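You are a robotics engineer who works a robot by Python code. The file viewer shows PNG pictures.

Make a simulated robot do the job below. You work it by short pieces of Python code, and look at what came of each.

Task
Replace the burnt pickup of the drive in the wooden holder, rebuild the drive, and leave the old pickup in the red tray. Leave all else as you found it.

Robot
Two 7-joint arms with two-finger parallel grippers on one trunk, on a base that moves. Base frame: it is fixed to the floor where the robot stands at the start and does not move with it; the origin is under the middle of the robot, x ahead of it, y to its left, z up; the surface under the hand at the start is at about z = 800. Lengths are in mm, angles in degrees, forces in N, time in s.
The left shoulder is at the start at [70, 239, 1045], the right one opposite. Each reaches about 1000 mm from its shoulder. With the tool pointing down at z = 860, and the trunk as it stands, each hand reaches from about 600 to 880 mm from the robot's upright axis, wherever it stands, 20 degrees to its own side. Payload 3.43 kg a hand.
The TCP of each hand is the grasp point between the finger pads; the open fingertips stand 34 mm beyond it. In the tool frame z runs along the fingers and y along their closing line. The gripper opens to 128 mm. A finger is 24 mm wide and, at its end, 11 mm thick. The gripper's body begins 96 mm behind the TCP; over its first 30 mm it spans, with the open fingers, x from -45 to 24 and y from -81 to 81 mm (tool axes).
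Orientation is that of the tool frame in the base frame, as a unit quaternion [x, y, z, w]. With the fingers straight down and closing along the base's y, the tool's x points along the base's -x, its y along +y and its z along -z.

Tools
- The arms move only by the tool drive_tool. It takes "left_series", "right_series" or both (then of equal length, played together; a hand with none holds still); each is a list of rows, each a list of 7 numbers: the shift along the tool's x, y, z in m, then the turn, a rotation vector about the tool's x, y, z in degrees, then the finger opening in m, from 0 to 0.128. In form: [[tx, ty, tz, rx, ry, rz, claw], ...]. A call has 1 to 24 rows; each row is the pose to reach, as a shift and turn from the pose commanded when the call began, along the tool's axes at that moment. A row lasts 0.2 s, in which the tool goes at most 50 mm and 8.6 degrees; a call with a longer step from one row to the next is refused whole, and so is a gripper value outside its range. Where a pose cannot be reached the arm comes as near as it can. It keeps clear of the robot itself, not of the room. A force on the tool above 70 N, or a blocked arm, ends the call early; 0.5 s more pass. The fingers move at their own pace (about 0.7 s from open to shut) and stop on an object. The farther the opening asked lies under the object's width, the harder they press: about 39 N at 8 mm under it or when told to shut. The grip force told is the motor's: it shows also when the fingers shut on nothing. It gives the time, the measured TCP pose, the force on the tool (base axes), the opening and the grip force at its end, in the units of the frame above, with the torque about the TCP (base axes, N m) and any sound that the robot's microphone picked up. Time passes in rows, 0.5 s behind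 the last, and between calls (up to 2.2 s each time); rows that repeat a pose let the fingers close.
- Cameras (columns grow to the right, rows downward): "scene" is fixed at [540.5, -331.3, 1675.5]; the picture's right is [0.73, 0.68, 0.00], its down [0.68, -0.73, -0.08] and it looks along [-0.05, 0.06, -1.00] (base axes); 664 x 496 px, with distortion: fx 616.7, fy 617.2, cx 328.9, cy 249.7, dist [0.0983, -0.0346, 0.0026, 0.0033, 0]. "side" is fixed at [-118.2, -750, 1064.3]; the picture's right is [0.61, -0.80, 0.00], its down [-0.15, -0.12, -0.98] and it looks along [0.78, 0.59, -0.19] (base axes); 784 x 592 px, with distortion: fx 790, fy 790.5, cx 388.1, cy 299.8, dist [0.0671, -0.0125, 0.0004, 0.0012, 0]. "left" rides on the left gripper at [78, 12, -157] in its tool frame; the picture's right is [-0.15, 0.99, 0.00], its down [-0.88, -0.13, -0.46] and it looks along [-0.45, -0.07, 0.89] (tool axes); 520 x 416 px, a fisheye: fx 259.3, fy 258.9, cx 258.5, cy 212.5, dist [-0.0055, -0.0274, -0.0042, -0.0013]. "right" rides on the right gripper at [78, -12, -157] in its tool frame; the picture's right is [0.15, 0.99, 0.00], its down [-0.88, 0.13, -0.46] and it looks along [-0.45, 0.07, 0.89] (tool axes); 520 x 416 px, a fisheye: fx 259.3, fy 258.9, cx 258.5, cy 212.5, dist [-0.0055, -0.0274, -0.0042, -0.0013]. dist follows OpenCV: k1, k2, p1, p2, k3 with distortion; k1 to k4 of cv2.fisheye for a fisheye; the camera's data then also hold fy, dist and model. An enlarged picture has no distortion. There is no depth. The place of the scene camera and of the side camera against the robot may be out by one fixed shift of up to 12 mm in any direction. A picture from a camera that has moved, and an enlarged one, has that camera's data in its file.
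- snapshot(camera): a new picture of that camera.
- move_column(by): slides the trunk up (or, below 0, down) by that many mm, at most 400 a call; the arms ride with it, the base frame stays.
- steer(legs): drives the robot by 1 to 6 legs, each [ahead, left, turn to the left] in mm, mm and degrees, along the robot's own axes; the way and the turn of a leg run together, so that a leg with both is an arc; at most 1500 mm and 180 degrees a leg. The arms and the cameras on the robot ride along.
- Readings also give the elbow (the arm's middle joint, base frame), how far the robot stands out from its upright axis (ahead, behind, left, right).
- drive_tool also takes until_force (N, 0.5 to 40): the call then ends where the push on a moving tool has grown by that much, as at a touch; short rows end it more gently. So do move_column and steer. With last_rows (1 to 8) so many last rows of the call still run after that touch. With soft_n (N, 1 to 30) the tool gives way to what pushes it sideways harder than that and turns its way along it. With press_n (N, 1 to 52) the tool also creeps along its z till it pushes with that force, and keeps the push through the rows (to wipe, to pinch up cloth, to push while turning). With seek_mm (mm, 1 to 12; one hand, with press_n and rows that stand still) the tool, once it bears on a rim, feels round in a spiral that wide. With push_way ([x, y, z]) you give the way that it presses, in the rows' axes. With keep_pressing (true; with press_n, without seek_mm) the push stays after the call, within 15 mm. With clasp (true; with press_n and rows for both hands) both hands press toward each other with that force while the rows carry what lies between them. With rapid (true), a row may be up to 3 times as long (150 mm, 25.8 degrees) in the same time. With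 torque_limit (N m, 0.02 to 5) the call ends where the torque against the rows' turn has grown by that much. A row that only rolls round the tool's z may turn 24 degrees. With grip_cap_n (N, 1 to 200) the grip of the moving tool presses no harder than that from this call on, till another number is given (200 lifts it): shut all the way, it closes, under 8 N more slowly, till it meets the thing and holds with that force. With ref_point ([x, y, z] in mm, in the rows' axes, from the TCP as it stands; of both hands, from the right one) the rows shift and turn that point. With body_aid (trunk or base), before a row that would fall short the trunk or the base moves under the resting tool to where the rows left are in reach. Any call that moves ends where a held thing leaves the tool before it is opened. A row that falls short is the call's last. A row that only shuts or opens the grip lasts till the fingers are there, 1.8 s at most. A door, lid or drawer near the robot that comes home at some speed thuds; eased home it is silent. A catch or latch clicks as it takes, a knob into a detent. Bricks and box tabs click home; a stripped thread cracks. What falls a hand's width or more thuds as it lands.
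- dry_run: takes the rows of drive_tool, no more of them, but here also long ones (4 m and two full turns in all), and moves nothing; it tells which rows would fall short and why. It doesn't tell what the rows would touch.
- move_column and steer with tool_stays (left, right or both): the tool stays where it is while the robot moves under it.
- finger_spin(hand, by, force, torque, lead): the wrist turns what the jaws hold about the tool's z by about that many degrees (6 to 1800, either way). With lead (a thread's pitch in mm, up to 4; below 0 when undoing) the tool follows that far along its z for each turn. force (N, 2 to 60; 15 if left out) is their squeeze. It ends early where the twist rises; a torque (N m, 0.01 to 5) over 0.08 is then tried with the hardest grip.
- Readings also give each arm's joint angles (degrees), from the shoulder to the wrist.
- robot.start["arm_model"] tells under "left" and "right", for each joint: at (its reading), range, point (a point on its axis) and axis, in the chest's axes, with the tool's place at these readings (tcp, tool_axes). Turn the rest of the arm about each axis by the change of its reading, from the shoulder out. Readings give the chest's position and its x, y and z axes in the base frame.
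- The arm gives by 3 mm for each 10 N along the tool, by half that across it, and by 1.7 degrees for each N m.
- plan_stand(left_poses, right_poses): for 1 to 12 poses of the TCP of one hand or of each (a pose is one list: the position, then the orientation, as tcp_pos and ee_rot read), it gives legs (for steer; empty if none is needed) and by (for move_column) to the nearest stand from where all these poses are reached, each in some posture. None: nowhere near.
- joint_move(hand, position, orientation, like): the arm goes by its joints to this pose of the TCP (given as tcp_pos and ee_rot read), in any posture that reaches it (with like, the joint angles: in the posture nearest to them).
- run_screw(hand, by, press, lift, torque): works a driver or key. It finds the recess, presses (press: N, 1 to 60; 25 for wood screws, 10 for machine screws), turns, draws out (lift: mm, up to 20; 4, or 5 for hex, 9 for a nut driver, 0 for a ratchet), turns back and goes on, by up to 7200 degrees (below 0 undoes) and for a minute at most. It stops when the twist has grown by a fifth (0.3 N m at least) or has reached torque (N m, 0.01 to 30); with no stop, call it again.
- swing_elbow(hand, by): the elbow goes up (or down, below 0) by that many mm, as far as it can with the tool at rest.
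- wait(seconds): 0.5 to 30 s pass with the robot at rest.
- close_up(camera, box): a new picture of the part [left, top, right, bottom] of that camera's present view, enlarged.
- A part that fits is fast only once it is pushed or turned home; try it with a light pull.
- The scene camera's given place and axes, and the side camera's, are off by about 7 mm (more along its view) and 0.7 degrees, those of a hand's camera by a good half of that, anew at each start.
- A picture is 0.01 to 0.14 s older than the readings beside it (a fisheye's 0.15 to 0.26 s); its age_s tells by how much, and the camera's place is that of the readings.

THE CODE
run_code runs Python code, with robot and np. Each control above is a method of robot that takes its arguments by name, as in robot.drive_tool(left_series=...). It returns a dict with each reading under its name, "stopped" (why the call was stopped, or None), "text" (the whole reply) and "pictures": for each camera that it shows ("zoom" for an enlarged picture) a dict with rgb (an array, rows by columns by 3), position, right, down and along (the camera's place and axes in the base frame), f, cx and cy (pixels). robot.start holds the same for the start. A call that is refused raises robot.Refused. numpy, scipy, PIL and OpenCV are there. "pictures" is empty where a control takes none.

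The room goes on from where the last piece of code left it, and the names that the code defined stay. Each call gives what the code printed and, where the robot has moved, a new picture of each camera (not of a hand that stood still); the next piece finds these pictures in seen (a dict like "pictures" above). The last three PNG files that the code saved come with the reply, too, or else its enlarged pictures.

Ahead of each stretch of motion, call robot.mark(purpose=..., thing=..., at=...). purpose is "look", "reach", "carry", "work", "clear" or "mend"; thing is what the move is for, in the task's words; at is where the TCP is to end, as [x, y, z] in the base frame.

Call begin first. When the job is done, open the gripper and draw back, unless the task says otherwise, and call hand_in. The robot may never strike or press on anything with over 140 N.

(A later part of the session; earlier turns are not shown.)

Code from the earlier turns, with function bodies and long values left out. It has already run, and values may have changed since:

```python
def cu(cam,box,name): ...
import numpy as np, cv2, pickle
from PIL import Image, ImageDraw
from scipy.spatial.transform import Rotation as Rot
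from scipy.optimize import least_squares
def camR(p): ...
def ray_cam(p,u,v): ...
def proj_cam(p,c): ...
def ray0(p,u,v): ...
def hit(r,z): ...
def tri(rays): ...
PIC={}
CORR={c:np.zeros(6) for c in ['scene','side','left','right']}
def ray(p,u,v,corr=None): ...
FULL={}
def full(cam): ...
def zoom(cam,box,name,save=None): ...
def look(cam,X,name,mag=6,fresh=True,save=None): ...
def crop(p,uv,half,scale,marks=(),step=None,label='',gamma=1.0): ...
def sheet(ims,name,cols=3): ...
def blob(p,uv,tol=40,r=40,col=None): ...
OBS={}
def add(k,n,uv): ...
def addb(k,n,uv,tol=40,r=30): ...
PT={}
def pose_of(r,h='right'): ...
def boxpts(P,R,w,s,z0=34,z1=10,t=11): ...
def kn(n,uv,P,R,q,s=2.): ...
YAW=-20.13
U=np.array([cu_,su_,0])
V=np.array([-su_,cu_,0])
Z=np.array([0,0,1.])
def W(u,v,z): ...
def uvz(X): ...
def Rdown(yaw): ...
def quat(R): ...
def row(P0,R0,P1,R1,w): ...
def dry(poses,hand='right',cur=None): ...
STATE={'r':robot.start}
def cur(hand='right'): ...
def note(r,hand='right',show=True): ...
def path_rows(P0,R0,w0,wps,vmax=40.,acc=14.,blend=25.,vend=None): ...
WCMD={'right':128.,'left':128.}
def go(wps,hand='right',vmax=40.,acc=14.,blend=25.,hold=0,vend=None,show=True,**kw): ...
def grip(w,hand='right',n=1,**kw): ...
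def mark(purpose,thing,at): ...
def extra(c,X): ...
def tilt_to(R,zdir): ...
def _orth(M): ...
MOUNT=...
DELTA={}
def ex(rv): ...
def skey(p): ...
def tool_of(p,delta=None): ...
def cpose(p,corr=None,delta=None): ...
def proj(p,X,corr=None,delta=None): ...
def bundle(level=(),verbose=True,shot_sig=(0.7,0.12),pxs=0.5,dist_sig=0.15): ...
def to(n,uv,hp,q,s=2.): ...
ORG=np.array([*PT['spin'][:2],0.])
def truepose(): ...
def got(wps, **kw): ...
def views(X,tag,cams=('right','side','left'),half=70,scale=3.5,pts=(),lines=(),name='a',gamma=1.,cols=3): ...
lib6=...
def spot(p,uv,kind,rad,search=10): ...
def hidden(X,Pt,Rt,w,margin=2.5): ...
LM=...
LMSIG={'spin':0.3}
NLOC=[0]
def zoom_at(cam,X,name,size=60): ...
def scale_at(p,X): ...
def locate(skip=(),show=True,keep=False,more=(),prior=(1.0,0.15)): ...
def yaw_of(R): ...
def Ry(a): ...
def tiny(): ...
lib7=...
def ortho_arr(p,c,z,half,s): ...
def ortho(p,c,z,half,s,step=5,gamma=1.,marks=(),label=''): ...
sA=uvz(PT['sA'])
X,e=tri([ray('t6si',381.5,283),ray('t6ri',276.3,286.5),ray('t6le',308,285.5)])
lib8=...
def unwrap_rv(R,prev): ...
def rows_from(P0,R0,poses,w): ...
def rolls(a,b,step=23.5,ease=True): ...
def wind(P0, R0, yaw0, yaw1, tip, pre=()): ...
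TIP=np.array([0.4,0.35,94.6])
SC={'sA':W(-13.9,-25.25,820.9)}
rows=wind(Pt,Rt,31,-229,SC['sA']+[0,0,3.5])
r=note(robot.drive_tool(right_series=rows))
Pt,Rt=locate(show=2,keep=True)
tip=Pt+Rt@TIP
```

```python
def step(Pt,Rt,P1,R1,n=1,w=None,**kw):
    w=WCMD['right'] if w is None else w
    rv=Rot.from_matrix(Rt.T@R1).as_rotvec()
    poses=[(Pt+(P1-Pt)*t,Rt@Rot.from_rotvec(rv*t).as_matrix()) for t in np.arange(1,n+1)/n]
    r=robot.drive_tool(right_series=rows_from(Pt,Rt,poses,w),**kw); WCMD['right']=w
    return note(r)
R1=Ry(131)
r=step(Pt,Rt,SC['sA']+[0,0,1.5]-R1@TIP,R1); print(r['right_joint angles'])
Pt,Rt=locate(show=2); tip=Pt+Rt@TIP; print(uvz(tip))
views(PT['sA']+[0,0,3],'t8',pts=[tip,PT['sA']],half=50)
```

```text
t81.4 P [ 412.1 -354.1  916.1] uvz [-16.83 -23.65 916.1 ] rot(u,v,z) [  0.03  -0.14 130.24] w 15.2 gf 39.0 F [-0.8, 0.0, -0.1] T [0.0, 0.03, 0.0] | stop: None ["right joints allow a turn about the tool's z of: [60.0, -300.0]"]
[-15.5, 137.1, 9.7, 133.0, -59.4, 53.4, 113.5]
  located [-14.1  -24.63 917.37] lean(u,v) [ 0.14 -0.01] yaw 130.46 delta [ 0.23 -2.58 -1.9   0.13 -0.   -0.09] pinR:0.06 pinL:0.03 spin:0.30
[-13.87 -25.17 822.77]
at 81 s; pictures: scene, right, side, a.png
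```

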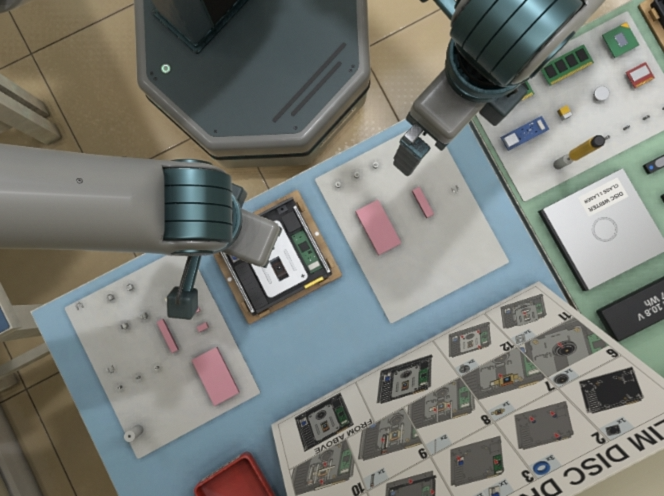

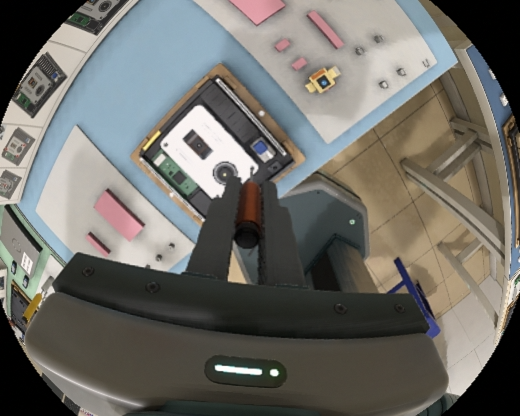

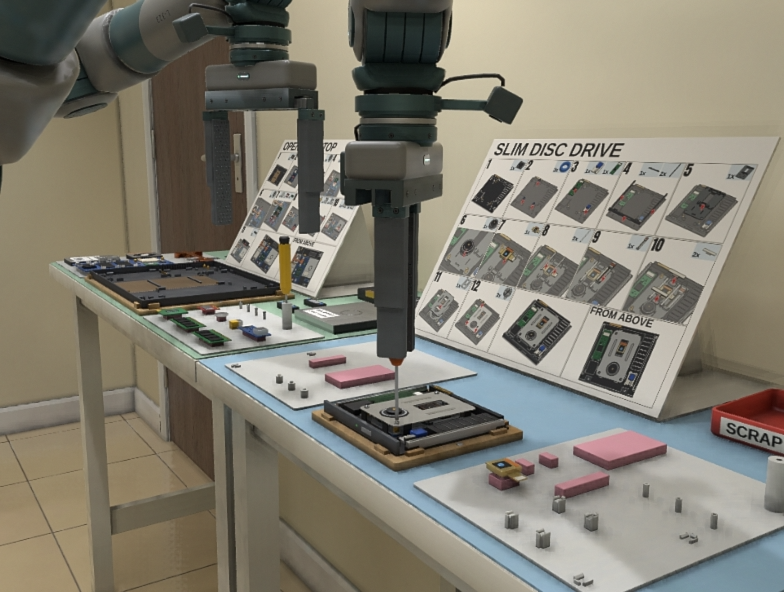

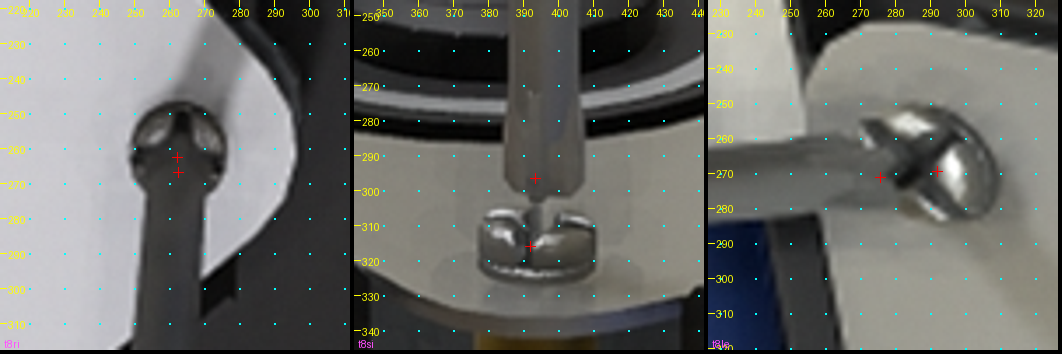

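```python
lib9=r'''
BEL={'P':None,'R':None,'sp':np.ones(3)*1.0,'sr':0.3}
def rerr(Ra,Rb): return np.degrees(Rot.from_matrix(Ra@Rb.T).as_rotvec())
def loc(show=True,skip=(),keep=False,more=()):
    B=dict(BEL); Pr,Rr=cur()
    m=[lambda P,R:np.r_[(P-B['P'])/B['sp'],rerr(R,B['R'])/B['sr']],lambda P,R:np.r_[(P-Pr)/1.5,rerr(R,Rr)/0.2]]
    Pt,Rt=locate(skip=skip,show=show,keep=keep,more=m+list(more),prior=(1.5,0.25))
    if show: d=Pt-B['P']; e=rerr(Rt,B['R']); print('  vs belief',np.array([d@U,d@V,d[2]]),np.array([e@U,e@V,e[2]]))
    BEL.update(P=Pt,R=Rt,sp=np.array([.25,.25,.35]),sr=max(1/np.sqrt(1/B['sr']**2+1/.16**2),0.06))
    return Pt,Rt
def run(rows,show=True,zfree=False,**kw):
    P0,R0=BEL['P'],BEL['R']
    r=robot.drive_tool(right_series=rows,**kw); WCMD['right']=rows[-1][6]*1000
    a=np.array(rows[-1]); P1=P0+R0@a[:3]*1000; R1=R0@ex(a[3:6])
    A=np.array([[0]*7]+rows); L=np.linalg.norm(np.diff(A[:,:3],axis=0),axis=1).sum()*1000; T=np.linalg.norm(np.diff(A[:,3:6],axis=0),axis=1).sum()
    g=0.1+0.005*L+0.005*T
    BEL.update(P=P1,R=R1,sp=np.hypot(BEL['sp'],g),sr=np.hypot(BEL['sr'],0.02+0.0005*L+0.001*T))
    note(r,'right',show)
    if r['stopped'] or 'press_n' in kw or zfree:
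        Pr,_=cur(); BEL['P']=np.r_[P1[:2],Pr[2]]; BEL['sp']=np.array([max(BEL['sp'][0],.6),max(BEL['sp'][1],.6),3.])
    return r
def mv(wps,vmax=40.,acc=14.,blend=25.,vend=None,hold=0,**kw):
    rows=path_rows(BEL['P'],BEL['R'],WCMD['right'],wps,vmax,acc,blend,vend); rows+=[rows[-1]]*hold
    return run(rows,**kw)
def poses(pl,w=None,**kw):
    return run(rows_from(BEL['P'],BEL['R'],pl,WCMD['right'] if w is None else w),**kw)
def still(n=1,w=None,**kw):
    return run([[0,0,0,0,0,0,(WCMD['right'] if w is None else w)/1000]]*n,**kw)
'''
open('lib9.py','w').write(lib9); exec(lib9)
BEL.update(P=Pt-[0,0,.4],R=Rt,sp=np.ones(3)*.3,sr=0.2)
mark('work','near right screw of the cover',SC['sA']+[0,0,93])
r=still(4,press_n=8)
Pt,Rt=loc(); tip=Pt+Rt@TIP; print(uvz(tip))
views(PT['sA']+[0,0,3],'t9',pts=[tip,PT['sA']],half=50)
```

```text
t82.5 P [ 414.  -355.4  914.4] uvz [-14.6  -24.22 914.4 ] rot(u,v,z) [ -0.14  -0.03 130.33] w 15.2 gf 38.5 F [-1.1, 0.0, 9.3] T [-0.04, 0.08, -0.01] | stop: None ["right joints allow a turn about the tool's z of: [60.0, -300.0]"]
  located [-14.05 -24.54 915.49] lean(u,v) [0.18 0.  ] yaw 130.30 delta [ 2.16 -0.28 -0.14 -0.05  0.03  0.05] pinR:0.04 pinL:0.04
  vs belief [0.05 0.09 1.09] [ 0.01 -0.04 -0.17]
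[-13.76 -25.07 820.89]
at 82 s; pictures: scene, side, a.png
```

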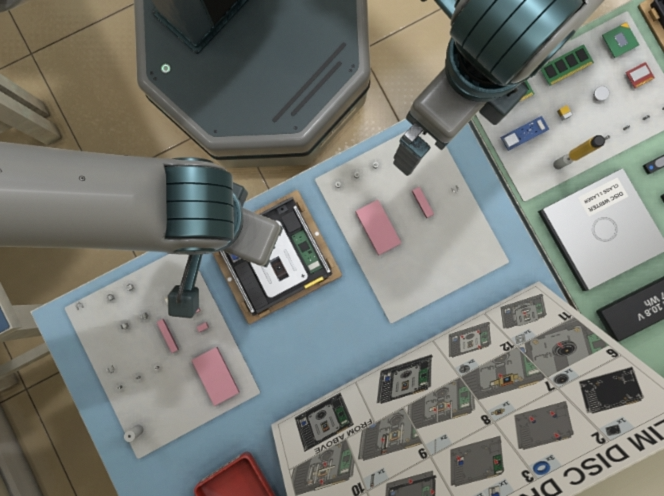

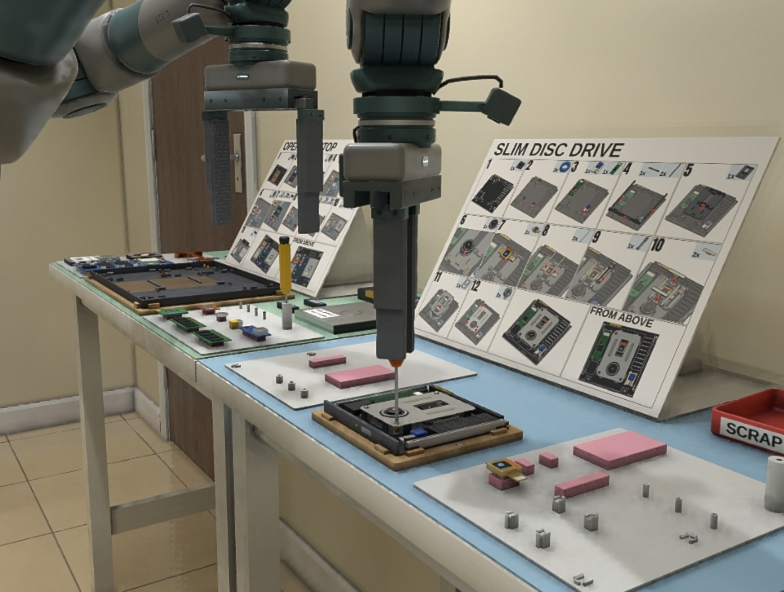

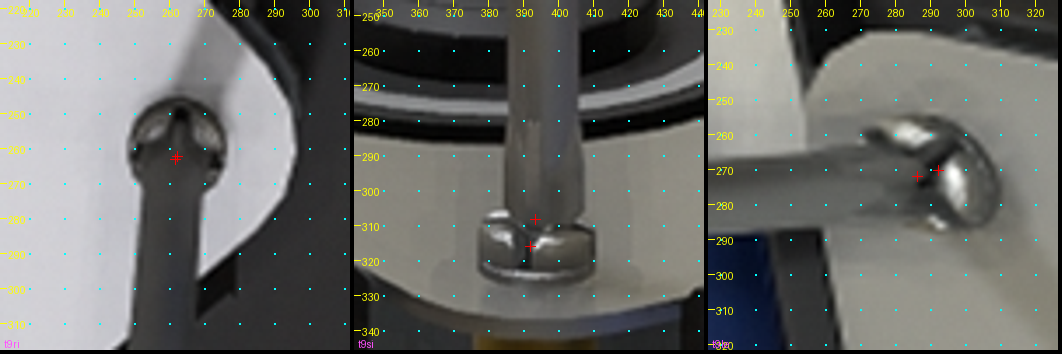

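```python
rows=[[0,0,0,0,0,float(-a),0] for a in np.r_[4,10,18,rolls(18,270)]]
r=run(rows,press_n=10,ref_point=[float(x) for x in TIP]); print(r['right_joint angles'])
BEL['P']=Pt+Rt@TIP-BEL['R']@TIP; BEL['sp']=np.array([1,1,1.5])
Pt,Rt=loc(); tip=Pt+Rt@TIP; print(uvz(tip))
views(PT['sA']+[0,0,3],'t10',pts=[tip,PT['sA']],half=50)
```

```text
t86.8 P [ 413.6 -355.   915.1] uvz [-15.11 -23.98 915.1 ] rot(u,v,z) [ 0.02 -0.12 40.17] w 15.2 gf 38.9 F [0.3, -0.5, 10.8] T [-0.09, -0.11, 0.02] | stop: None ["right joints allow a turn about the tool's z of: [330.0, -30.0]"]
[-32.8, 115.8, 41.2, 132.7, -70.5, 79.5, -143.5]
  located [-13.67 -25.01 916.26] lean(u,v) [0.08 0.02] yaw 39.86 delta [ 1.09 -1.19 -0.61  0.09 -0.12  0.47] pinR:0.09 p1:0.09
  vs belief [-0.14  0.08  0.77] [ 0.02  0.09 -0.44]
[-14.06 -24.96 821.66]
at 87 s; pictures: scene, right, side, a.png
```

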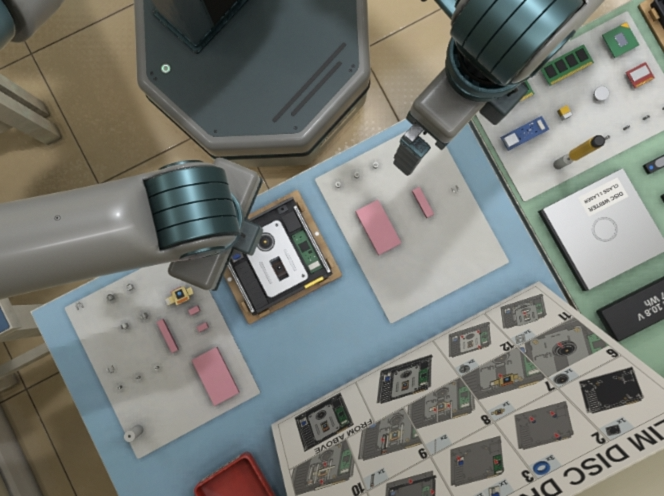

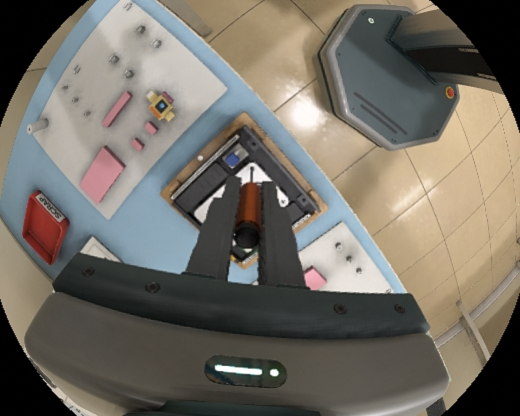

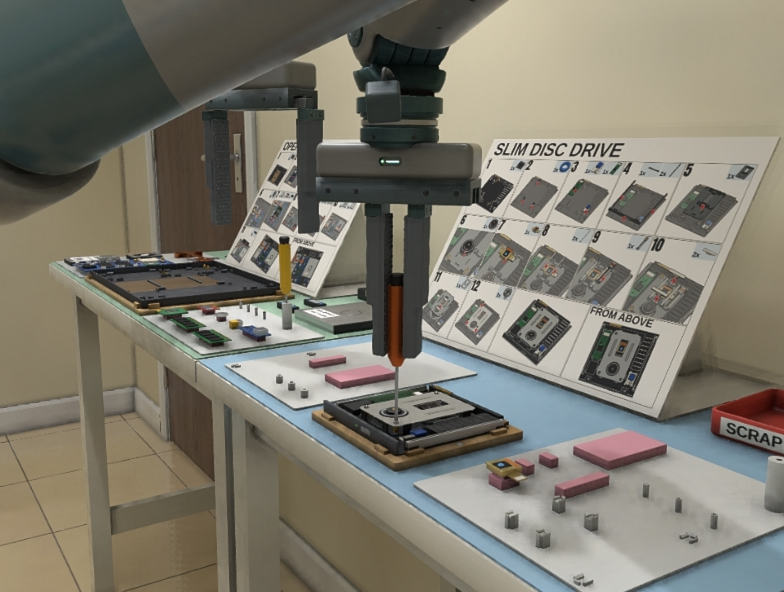

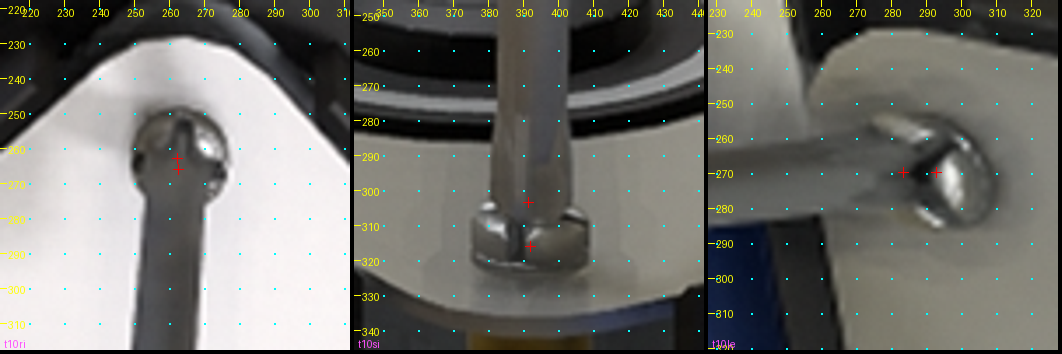

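```python
RP=[float(x) for x in TIP]
def back(ang,lift=6.,down=1.5):
    sg=np.sign(ang)
    rows=[[0,0,-lift/1000,0,0,0,0]]+[[0,0,-lift/1000,0,0,float(a),0] for a in rolls(0,ang)]
    if down: rows+=[[0,0,-(lift-down)/1000,0,0,float(ang),0]]
    r=robot.drive_tool(right_series=rows,ref_point=RP); note(r,show=False); return r
def turn(ang,press=10,pre=2,**kw):
    sg=np.sign(ang)
    rows=[[0,0,0,0,0,0,0]]*pre+[[0,0,0,0,0,float(a),0] for a in np.r_[sg*4,sg*12,rolls(sg*12,ang)]]
    r=robot.drive_tool(right_series=rows,press_n=press,ref_point=RP,**kw); note(r,show=False); return r
def brief(r): return 't%.0f z%.1f F%s T%s %s %s'%(r['clock'],r['right_tcp_pos'][2],r['right_ft_force'],r['right_torque'],r['stopped'] or '',[l for l in r['text'].split('\n') if 'sound' in l or 'hear' in l or 'click' in l])
BOX={}
def sidecrop(k,n,half=(32,42),scale=4):
    if k not in BOX:
        f=FULL['side']; u,v=proj(f,PT[k]); BOX[k]=[u-65.3,v-49.3,u+65.4,v+49.2]
    zoom('side',BOX[k],n); return crop(n,proj(n,PT[k]+[0,0,2.5]),half,scale,step=10)
ims=[]
for i in range(3):
    r=back(280 if i==0 else 279); print('back',brief(r)); ims.append(sidecrop('sA','b%d'%i))
    r=turn(-279); print('turn',brief(r)); ims.append(sidecrop('sA','t%d'%i))
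    if r['stopped']: break
sheet(ims,'a',6)
```

```text
back t90 z916.4 F[0.5, 0.6, -0.8] T[-0.01, 0.0, -0.01]  []
turn t95 z916.4 F[-1.9, -0.5, 11.2] T[-0.07, 0.1, -0.02]  []
back t98 z916.2 F[0.5, -1.2, 0.3] T[0.01, 0.03, 0.02]  []
turn t103 z917.2 F[-0.1, -1.5, 9.9] T[-0.14, 0.01, 0.02]  []
back t107 z916.8 F[0.2, -0.3, -0.5] T[0.03, -0.01, -0.04]  []
turn t111 z916.9 F[-0.4, -0.2, 10.3] T[0.06, -0.05, 0.01]  []
at 111 s; pictures: scene, side, a.png
```

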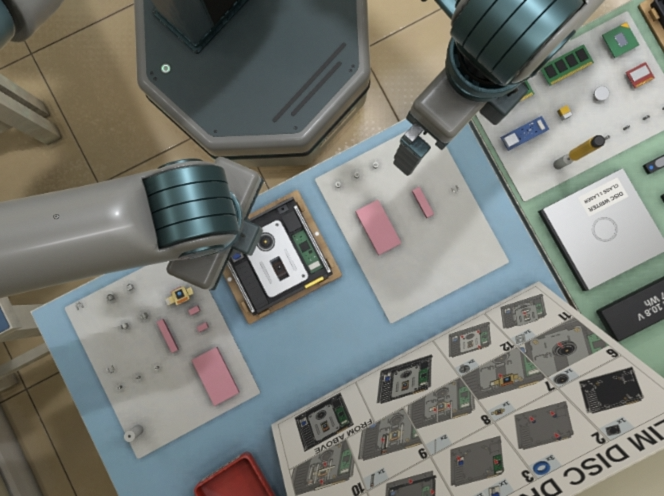

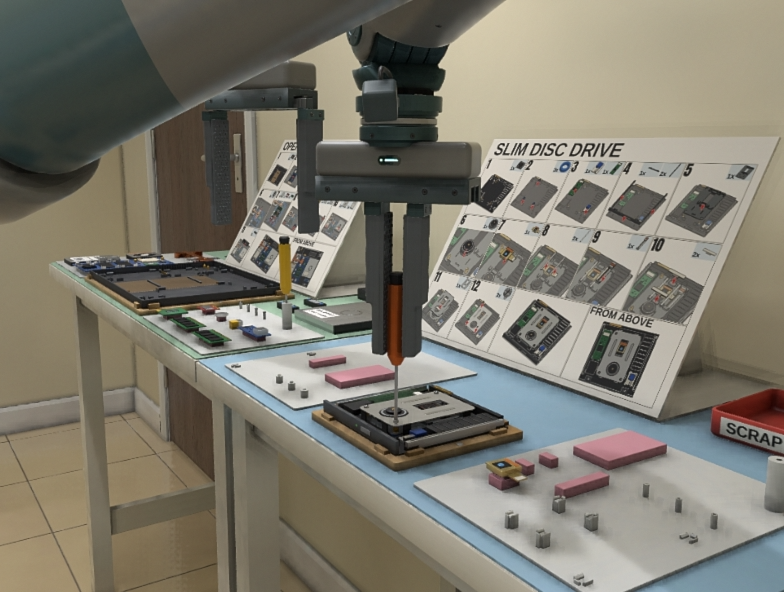

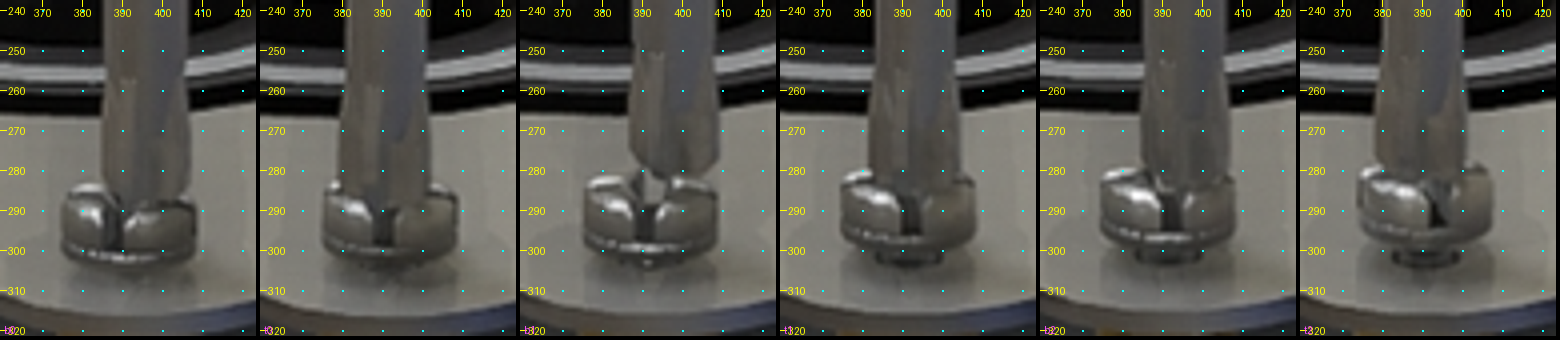

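```python
def back(ang,lift=6.,down=1.0,shift=(0,0,0)):
    s=cur()[1].T@np.array(shift,float)/1000
    rows=[[0,0,-lift/1000,0,0,0,0]]+[[float(s[0]),float(s[1]),-lift/1000,0,0,float(a),0] for a in np.r_[np.sign(ang)*6,rolls(np.sign(ang)*6,ang)]]
    rows[-1][2]=-lift/1000
    r=robot.drive_tool(right_series=rows,ref_point=RP); note(r,show=False); return r
SR=np.array([0.6065,-0.7951,0])
ims=[]
for i in range(3):
    r=back(275,lift=5.5,shift=-0.3*SR*(i==0)); print('back',brief(r)); ims.append(sidecrop('sA','b%d'%i))
    r=turn(-275); print('turn',brief(r)); ims.append(sidecrop('sA','t%d'%i))
    if r['stopped']: break
sheet(ims,'a',6)
```

```text
back t115 z917.8 F[0.2, 0.4, -0.2] T[-0.02, 0.0, -0.02]  []
turn t120 z917.4 F[0.2, 0.6, 11.5] T[0.11, -0.02, -0.02]  []
back t123 z919.4 F[0.6, 0.7, 0.2] T[-0.03, -0.02, 0.0]  []
turn t128 z917.5 F[-0.9, -0.2, 10.9] T[-0.05, 0.14, 0.0]  []
back t131 z919.0 F[-0.6, 0.2, -0.6] T[0.0, -0.03, -0.02]  []
turn t136 z918.4 F[0.2, 0.3, 8.0] T[0.12, 0.0, 0.04]  []
at 136 s; pictures: scene, side, a.png
```

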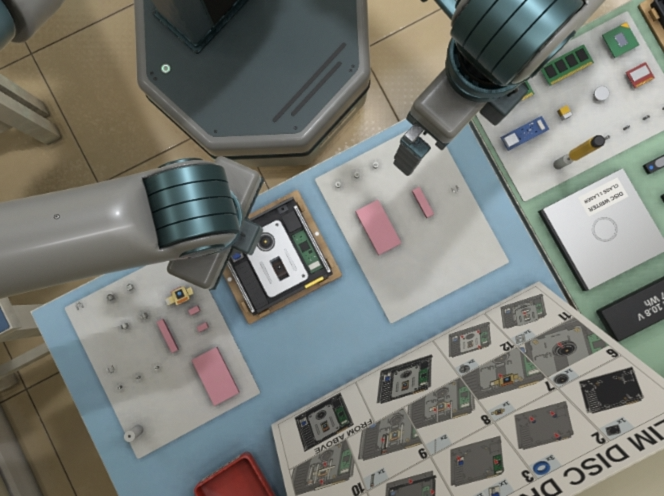

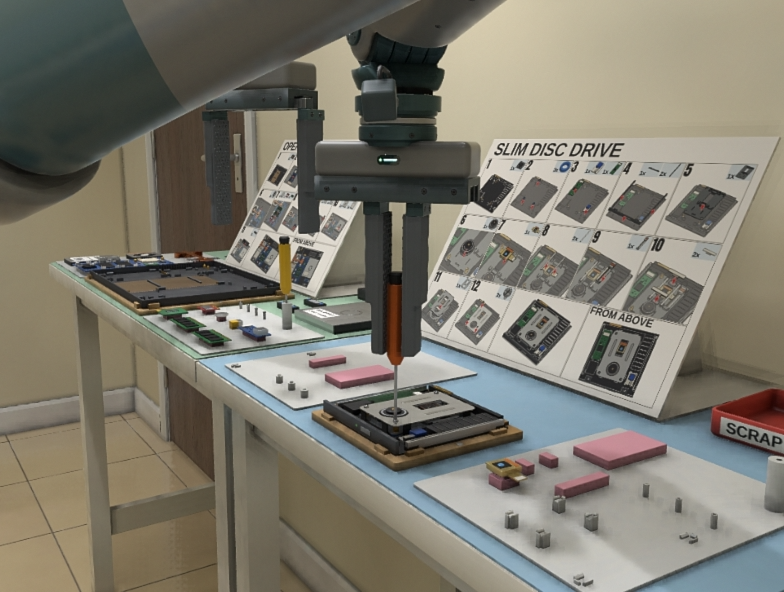

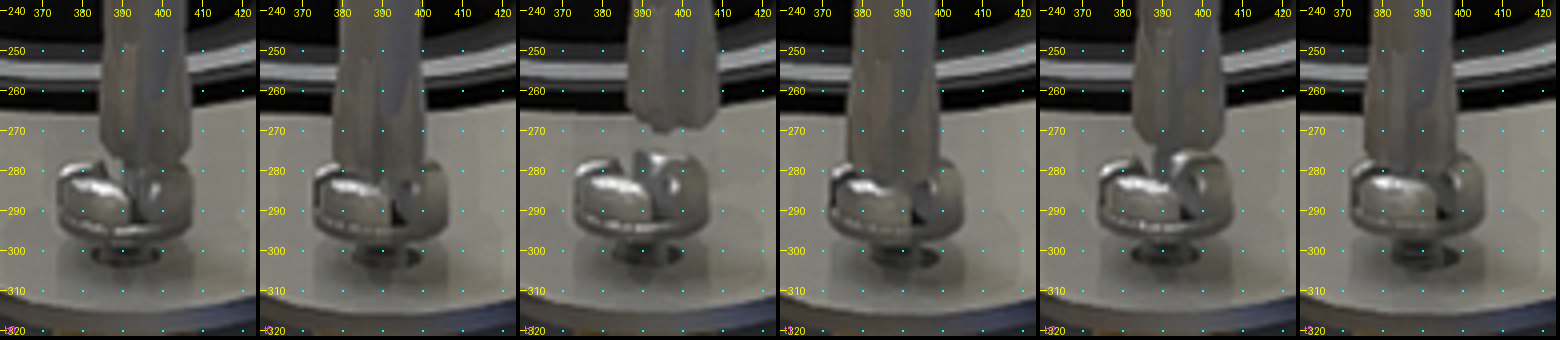

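```python
BEL.update(P=W(-13.95,-25.0,822.0)-Ry(39.5)@TIP,R=Ry(39.5),sp=np.array([.7,.7,.7]),sr=0.4)
Pt,Rt=loc()
# the command still lies about 2.7 mm deeper than the tool (push of 9 N)
BEL['P']=BEL['P']-[0,0,2.7]
def hop(tip_to,yaw0,yaw1,lift=9):
    P0,R0=BEL['P'],BEL['R']; Pe=tip_to-Ry(yaw1)@TIP; up=P0+[0,0,lift]; zt=max(up[2],Pe[2]+3)
    n=int(np.linalg.norm(Pe[:2]-P0[:2])//25)+2; sg=np.sign(yaw1-yaw0); pl=[(up,R0)]
    for k in range(1,n+1):
        t=k/n; s=t*t*(3-2*t); p=up+(Pe-up)*s; p[2]=zt; pl.append((p,Ry(yaw0+sg*8*k)))
    top=np.r_[Pe[:2],zt]
    pl+=[(top,Ry(y)) for y in rolls(yaw0+sg*8*n,yaw1)]+[(Pe,Ry(yaw1))]
    return pl
mark('carry','screwdriver to the near left screw',PT['sB']+[0,0,98])
pl=hop(np.r_[PT['sB'][:2],823.5],39.5,-270,lift=11)
print(robot.dry_run(right_series=rows_from(BEL['P'],BEL['R'],pl,0))['text'],len(pl))
tiny()
```

```text
located [-14.32 -25.29 916.55] lean(u,v) [-0.08  0.15] yaw 39.28 delta [ 1.22 -1.36 -0.33  0.01 -0.04  0.12] pinR:0.03
  vs belief [-0.9  -0.27 -0.05] [ 0.15  0.08 -0.22]
every row is in reach 19
at 136 s; pictures: scene, side, t.png
```

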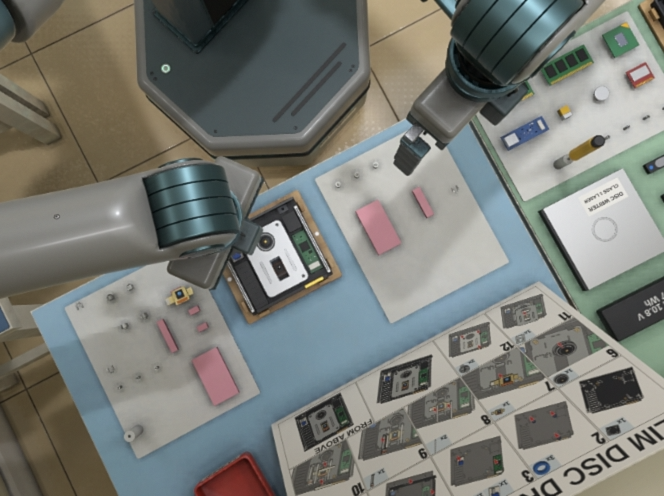

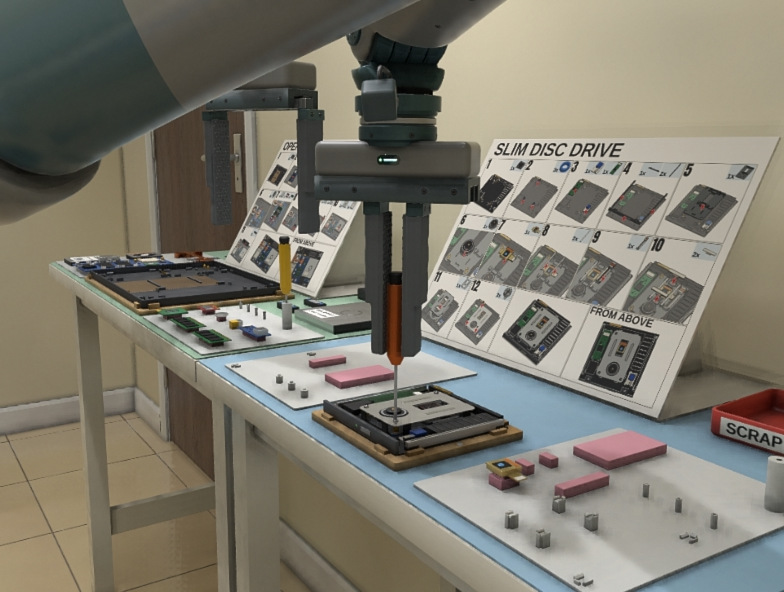

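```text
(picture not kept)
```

```python
r=poses(pl); print(r['right_joint angles'])
for k,uv in dict(w1=(460,148),w2=(542,270),w3=(566,250)).items():
    c,a=spot('s0a',uv,'white',3,5); add(k,'s0a',c); X=hit(ray('s0a',*c),810.5)
    for n in ['l0a']:
        q=proj(n,X); c,a=spot(n,q,'white',1.8,6); print(k,n,q,c,a); add(k,n,c)
    PT[k],e=tri([ray(n,*uv) for n,uv in OBS[k].items()]); print(k,uvz(PT[k]),e)
    LM[k]=('white',0.75)
Pt,Rt=loc(show=2); tip=Pt+Rt@TIP; print(uvz(tip),uvz(PT['sB']))
views(PT['sB']+[0,0,3],'t11',pts=[tip,PT['sB']],half=50)
```

```text
t140.3 P [ 431.9 -308.9  917.2] uvz [-13.8  25.6 917.2] rot(u,v,z) [ 0.13  0.02 90.09] w 15.2 gf 39.0 F [0.4, -0.2, -0.7] T [0.01, 0.02, 0.0] | stop: None ["right joints allow a turn about the tool's z of: [10.0, -350.0]"]
[-22.1, 141.5, 18.3, 131.8, -57.7, 52.1, 159.5]
w1 l0a [380.49 315.04] [380.65 314.7 ] 1.8650329113006592
w1 [ 16.56  40.07 810.28] [0.04291085731138182, 0.042910857311427124]
w2 l0a [396.03 395.99] [396.09 395.61] 1.8537883758544922
w2 [ 50.81  43.83 810.3 ] [0.0566948445564022, 0.05669484455644261]
w3 l0a [412.98 395.61] [413.22 395.41] 1.8549312353134155
w3 [ 49.18  51.1  810.29] [0.007934384365889495, 0.00793438436592033]
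  located [-13.03  25.96 916.89] lean(u,v) [ 0.01 -0.01] yaw 90.39 delta [ 0.54 -0.   -1.47  0.   -0.12 -0.34] pinR:0.13 spin:0.31 w1:0.10 w2:0.01 w3:0.04
  vs belief [ 0.62  0.59 -1.21] [-0.01 -0.01  0.39]
[-13.36  25.54 822.29] [-14.    24.96 819.79]
at 140 s; pictures: scene, right, side, a.png
```

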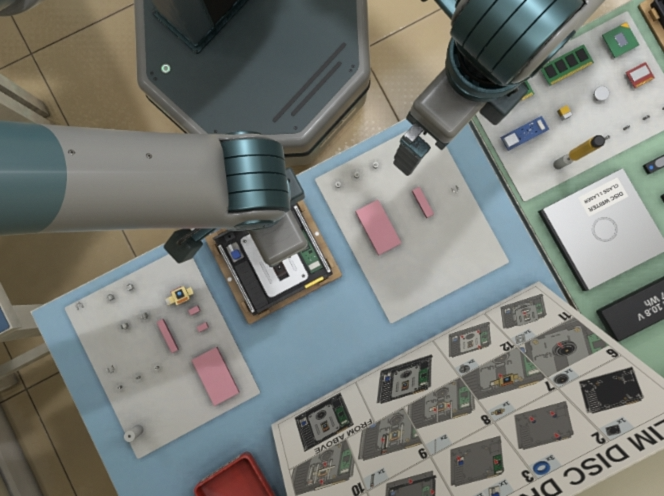

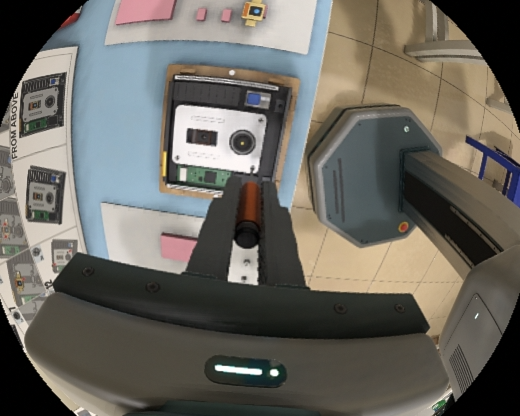

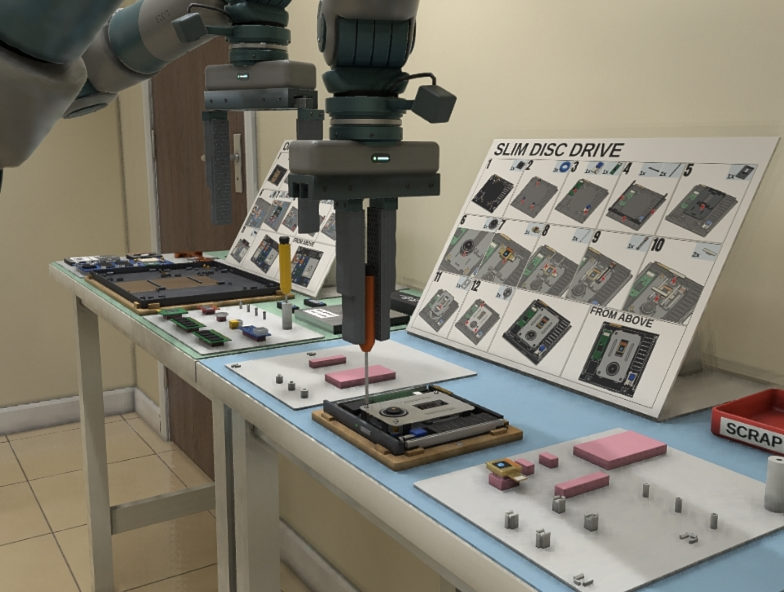

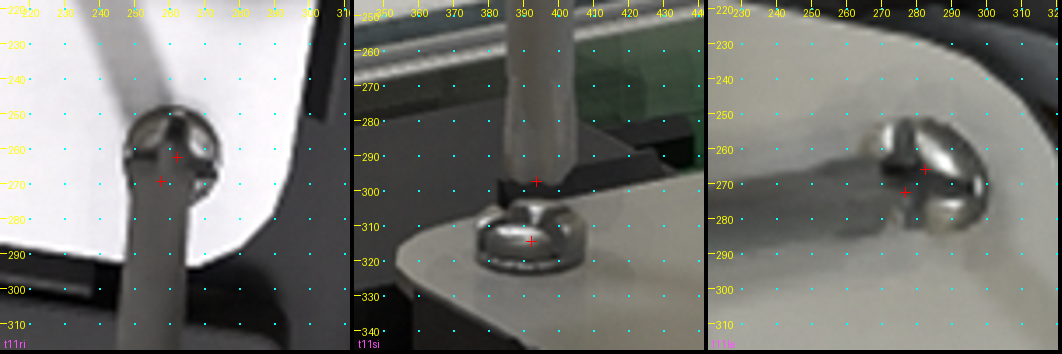

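```python
def turn(ang,press=10,pre=2,shift=(0,0,0),**kw):
    sg=np.sign(ang); s=cur()[1].T@np.array(shift,float)/1000; sx,sy=float(s[0]),float(s[1])
    rows=[[sx,sy,0,0,0,0,0]]*pre+[[sx,sy,0,0,0,float(a),0] for a in np.r_[sg*4,sg*12,rolls(sg*12,ang)]]
    r=robot.drive_tool(right_series=rows,press_n=press,ref_point=RP,**kw); note(r,show=False); return r
mark('work','near left screw of the cover',PT['sB']+[0,0,95])
ims=[sidecrop('sB','t')]
r=turn(-305,pre=3,shift=-0.45*U-0.55*V); print('turn',brief(r)); ims.append(sidecrop('sB','t'))
for i in range(2):
    r=back(275,lift=5.5); print('back',brief(r)); ims.append(sidecrop('sB','b%d'%i))
    r=turn(-275); print('turn',brief(r)); ims.append(sidecrop('sB','t%d'%i))
    if r['stopped']: break
sheet(ims,'a',6)
```

```text
turn t145 z915.6 F[-0.8, -0.4, 10.2] T[-0.02, 0.11, 0.03]  []
back t149 z916.7 F[-0.1, 0.3, -0.1] T[-0.02, 0.02, 0.02]  []
turn t154 z916.5 F[-1.1, 0.4, 11.0] T[-0.05, 0.08, 0.04]  []
back t157 z919.1 F[-0.2, 0.3, 0.1] T[-0.02, 0.01, -0.01]  []
turn t162 z916.0 F[-1.0, -0.2, 9.8] T[-0.03, 0.13, 0.0]  []
at 162 s; pictures: scene, right, side, a.png
```

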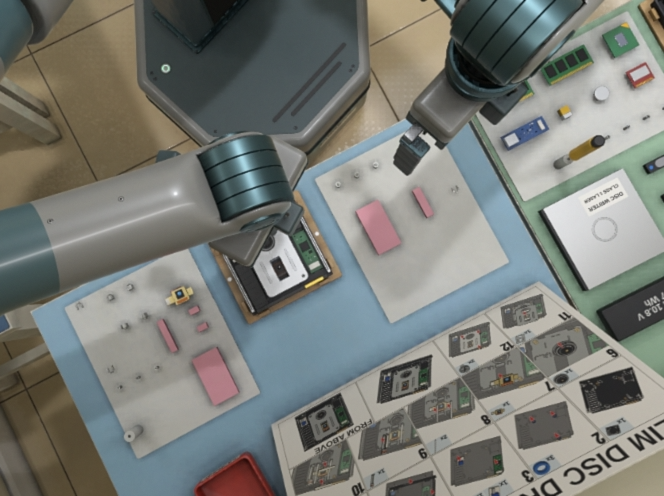

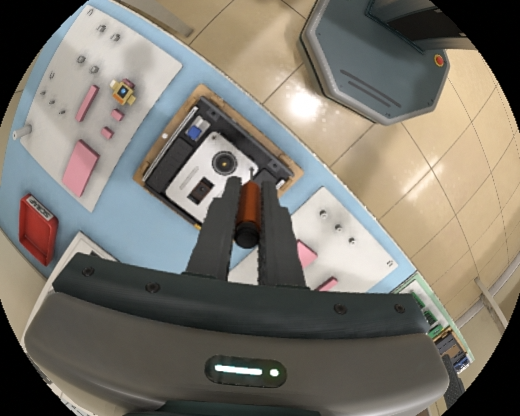

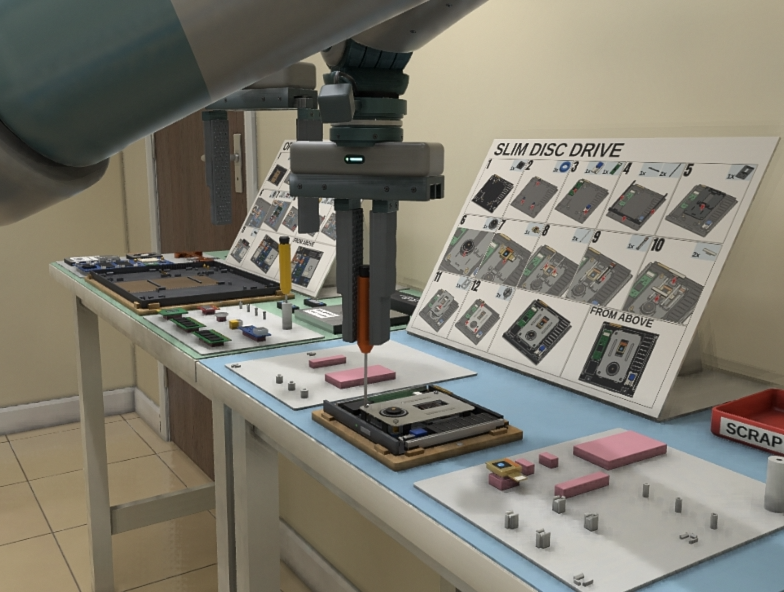

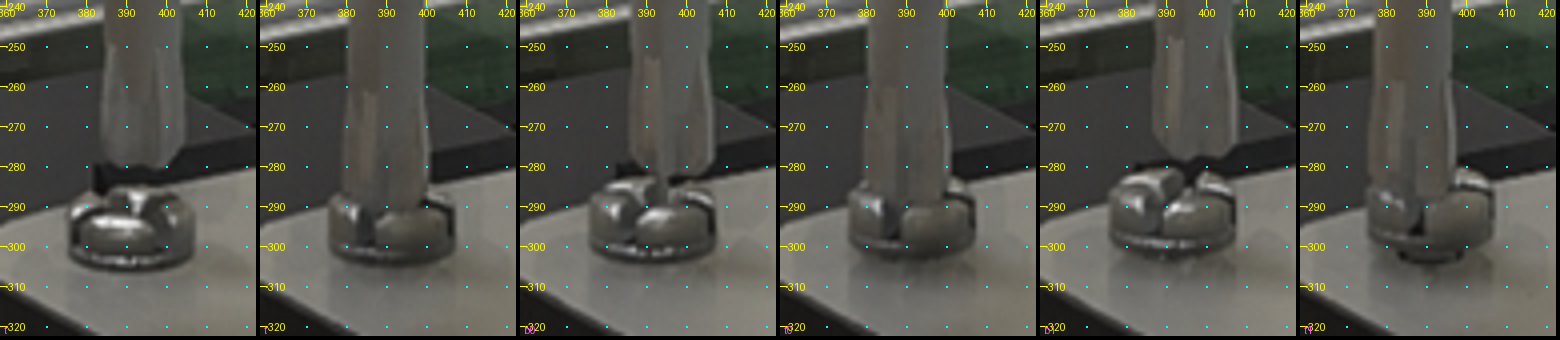

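```python
ims=[]
for i in range(2):
    r=back(275,lift=5.5); print('back',brief(r)); ims.append(sidecrop('sB','b%d'%i))
    r=turn(-275); print('turn',brief(r)); ims.append(sidecrop('sB','t%d'%i))
    if r['stopped']: break
sheet(ims,'a',6)
BEL.update(P=np.r_[PT['sB'][:2],821.8]-Ry(35)@TIP,R=Ry(35.3),sp=np.array([.7,.7,.7]),sr=0.4)
Pt,Rt=loc(); print(uvz(Pt+Rt@TIP))
```

```text
back t165 z917.8 F[0.5, -0.8, -0.5] T[0.0, -0.03, -0.03]  []
turn t170 z917.9 F[-1.5, 1.6, 10.2] T[0.12, 0.17, -0.01]  []
back t173 z917.1 F[-1.0, -0.7, 0.3] T[0.01, 0.01, -0.02]  []
turn t178 z917.4 F[-0.7, 1.7, 9.9] T[0.19, 0.11, -0.01]  []
  located [-14.78  24.7  916.31] lean(u,v) [-0.37  0.03] yaw 34.86 delta [ 1.9  -0.94 -0.64 -0.11  0.02  0.23] pinR:0.15 spin:0.87
  vs belief [-1.31 -0.21 -0.09] [ 0.03  0.37 -0.44]
[-15.91  24.8  821.72]
at 178 s; pictures: scene, side, a.png
```

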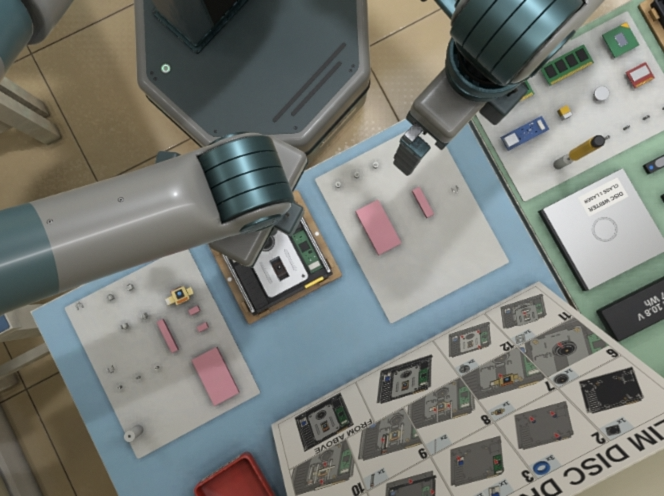

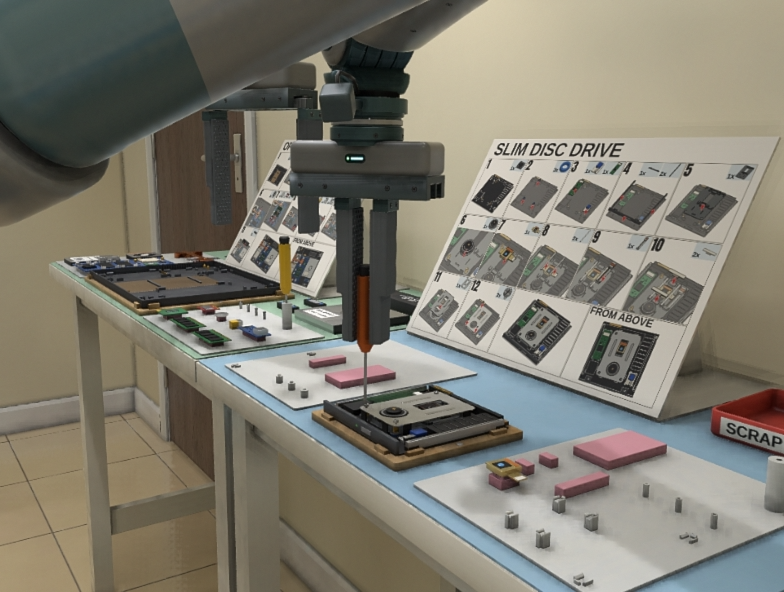

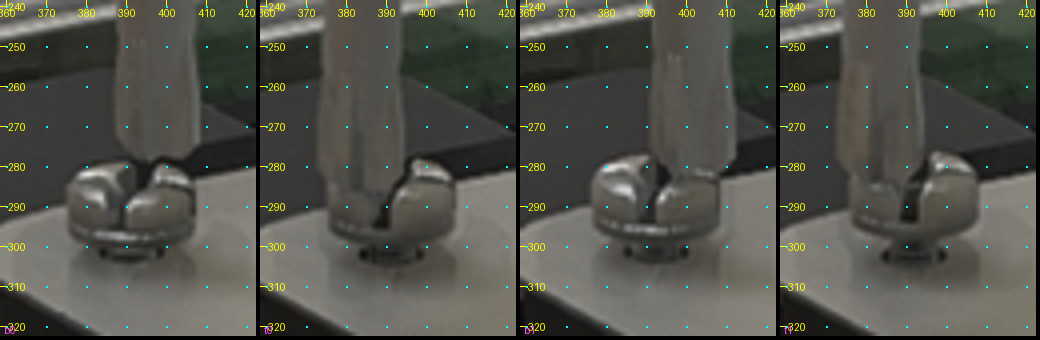

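```python
tip=Pt+Rt@TIP
views(PT['sB']+[0,0,3],'t12',pts=[tip,PT['sB']],half=50,name='a')
look('right',Pt+Rt@[0,0,20],'r12',fresh=False)
sheet([crop('r12',(260,260),(130,260),1.3,marks=[proj('r12',Pt+Rt@[0,0,z]) for z in (-36.4,94.6)]),crop('r3a',(260,260),(130,260),1.3,marks=[proj('r3a',tool_of('r3a')[0]+tool_of('r3a')[1]@[0,0,z]) for z in (-36.4,94.6)])],'b')
```

```text
at 178 s; pictures: a.png, b.png
```

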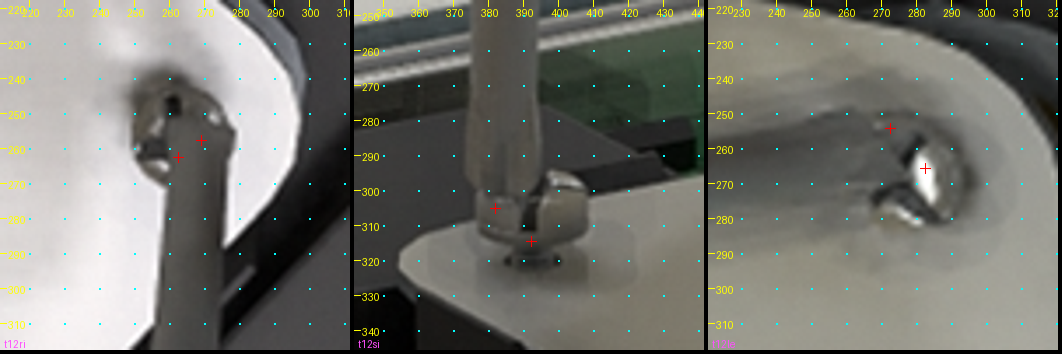

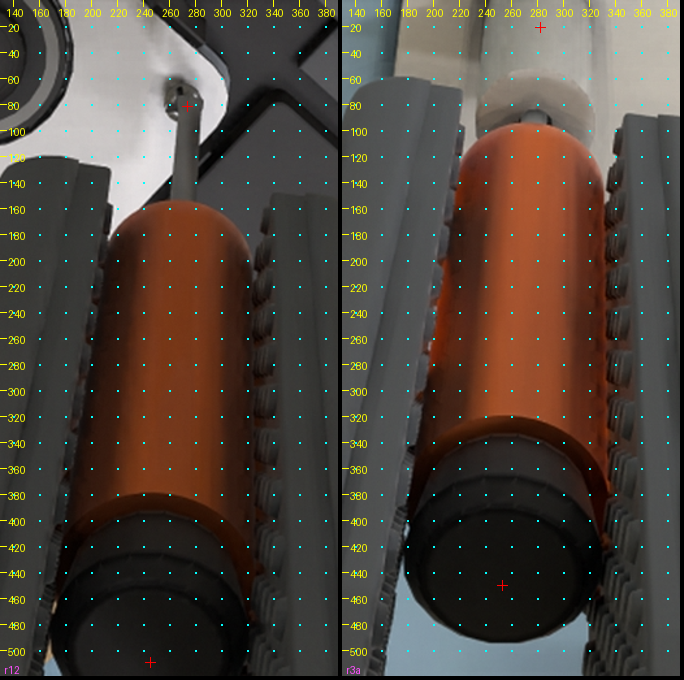

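```python
BEL['P']=BEL['P']-[0,0,3.5]
mark('carry','screwdriver to the far screw',PT['sC']+[0,0,98])
pl=hop(np.r_[PT['sC'][:2],824],35,-270,lift=12)
r=poses(pl); print(r['right_joint angles'])
Pt,Rt=loc(show=2); tip=Pt+Rt@TIP; print(uvz(tip),uvz(PT['sC']))
views(PT['sC']+[0,0,3],'t13',pts=[tip,PT['sC']],half=50)
sheet([sidecrop(k,'x') for k in ('sA','sB')],'b')
```

```text
t182.4 P [ 507.3 -335.9  921.4] uvz [ 66.29  26.2  921.4 ] rot(u,v,z) [-0.25 -0.04 90.34] w 15.2 gf 39.4 F [0.5, 0.7, -0.2] T [-0.03, 0.03, 0.02] | stop: None ["right joints allow a turn about the tool's z of: [20.0, -330.0]"]
[-31.0, 137.1, 25.5, 117.9, -59.1, 61.1, 152.9]
  located [ 67.45  24.75 919.59] lean(u,v) [ 0.2  -0.11] yaw 90.52 delta [ 0.67 -0.89 -0.48  0.09 -0.01 -0.16] pinR:0.09 spin:0.24 w1:0.03
  vs belief [ 1.2  -0.6   0.99] [-0.12 -0.2   0.52]
[ 67.43  24.16 824.99] [ 65.9   24.95 819.74]
at 182 s; pictures: scene, right, side, a.png, b.png
```

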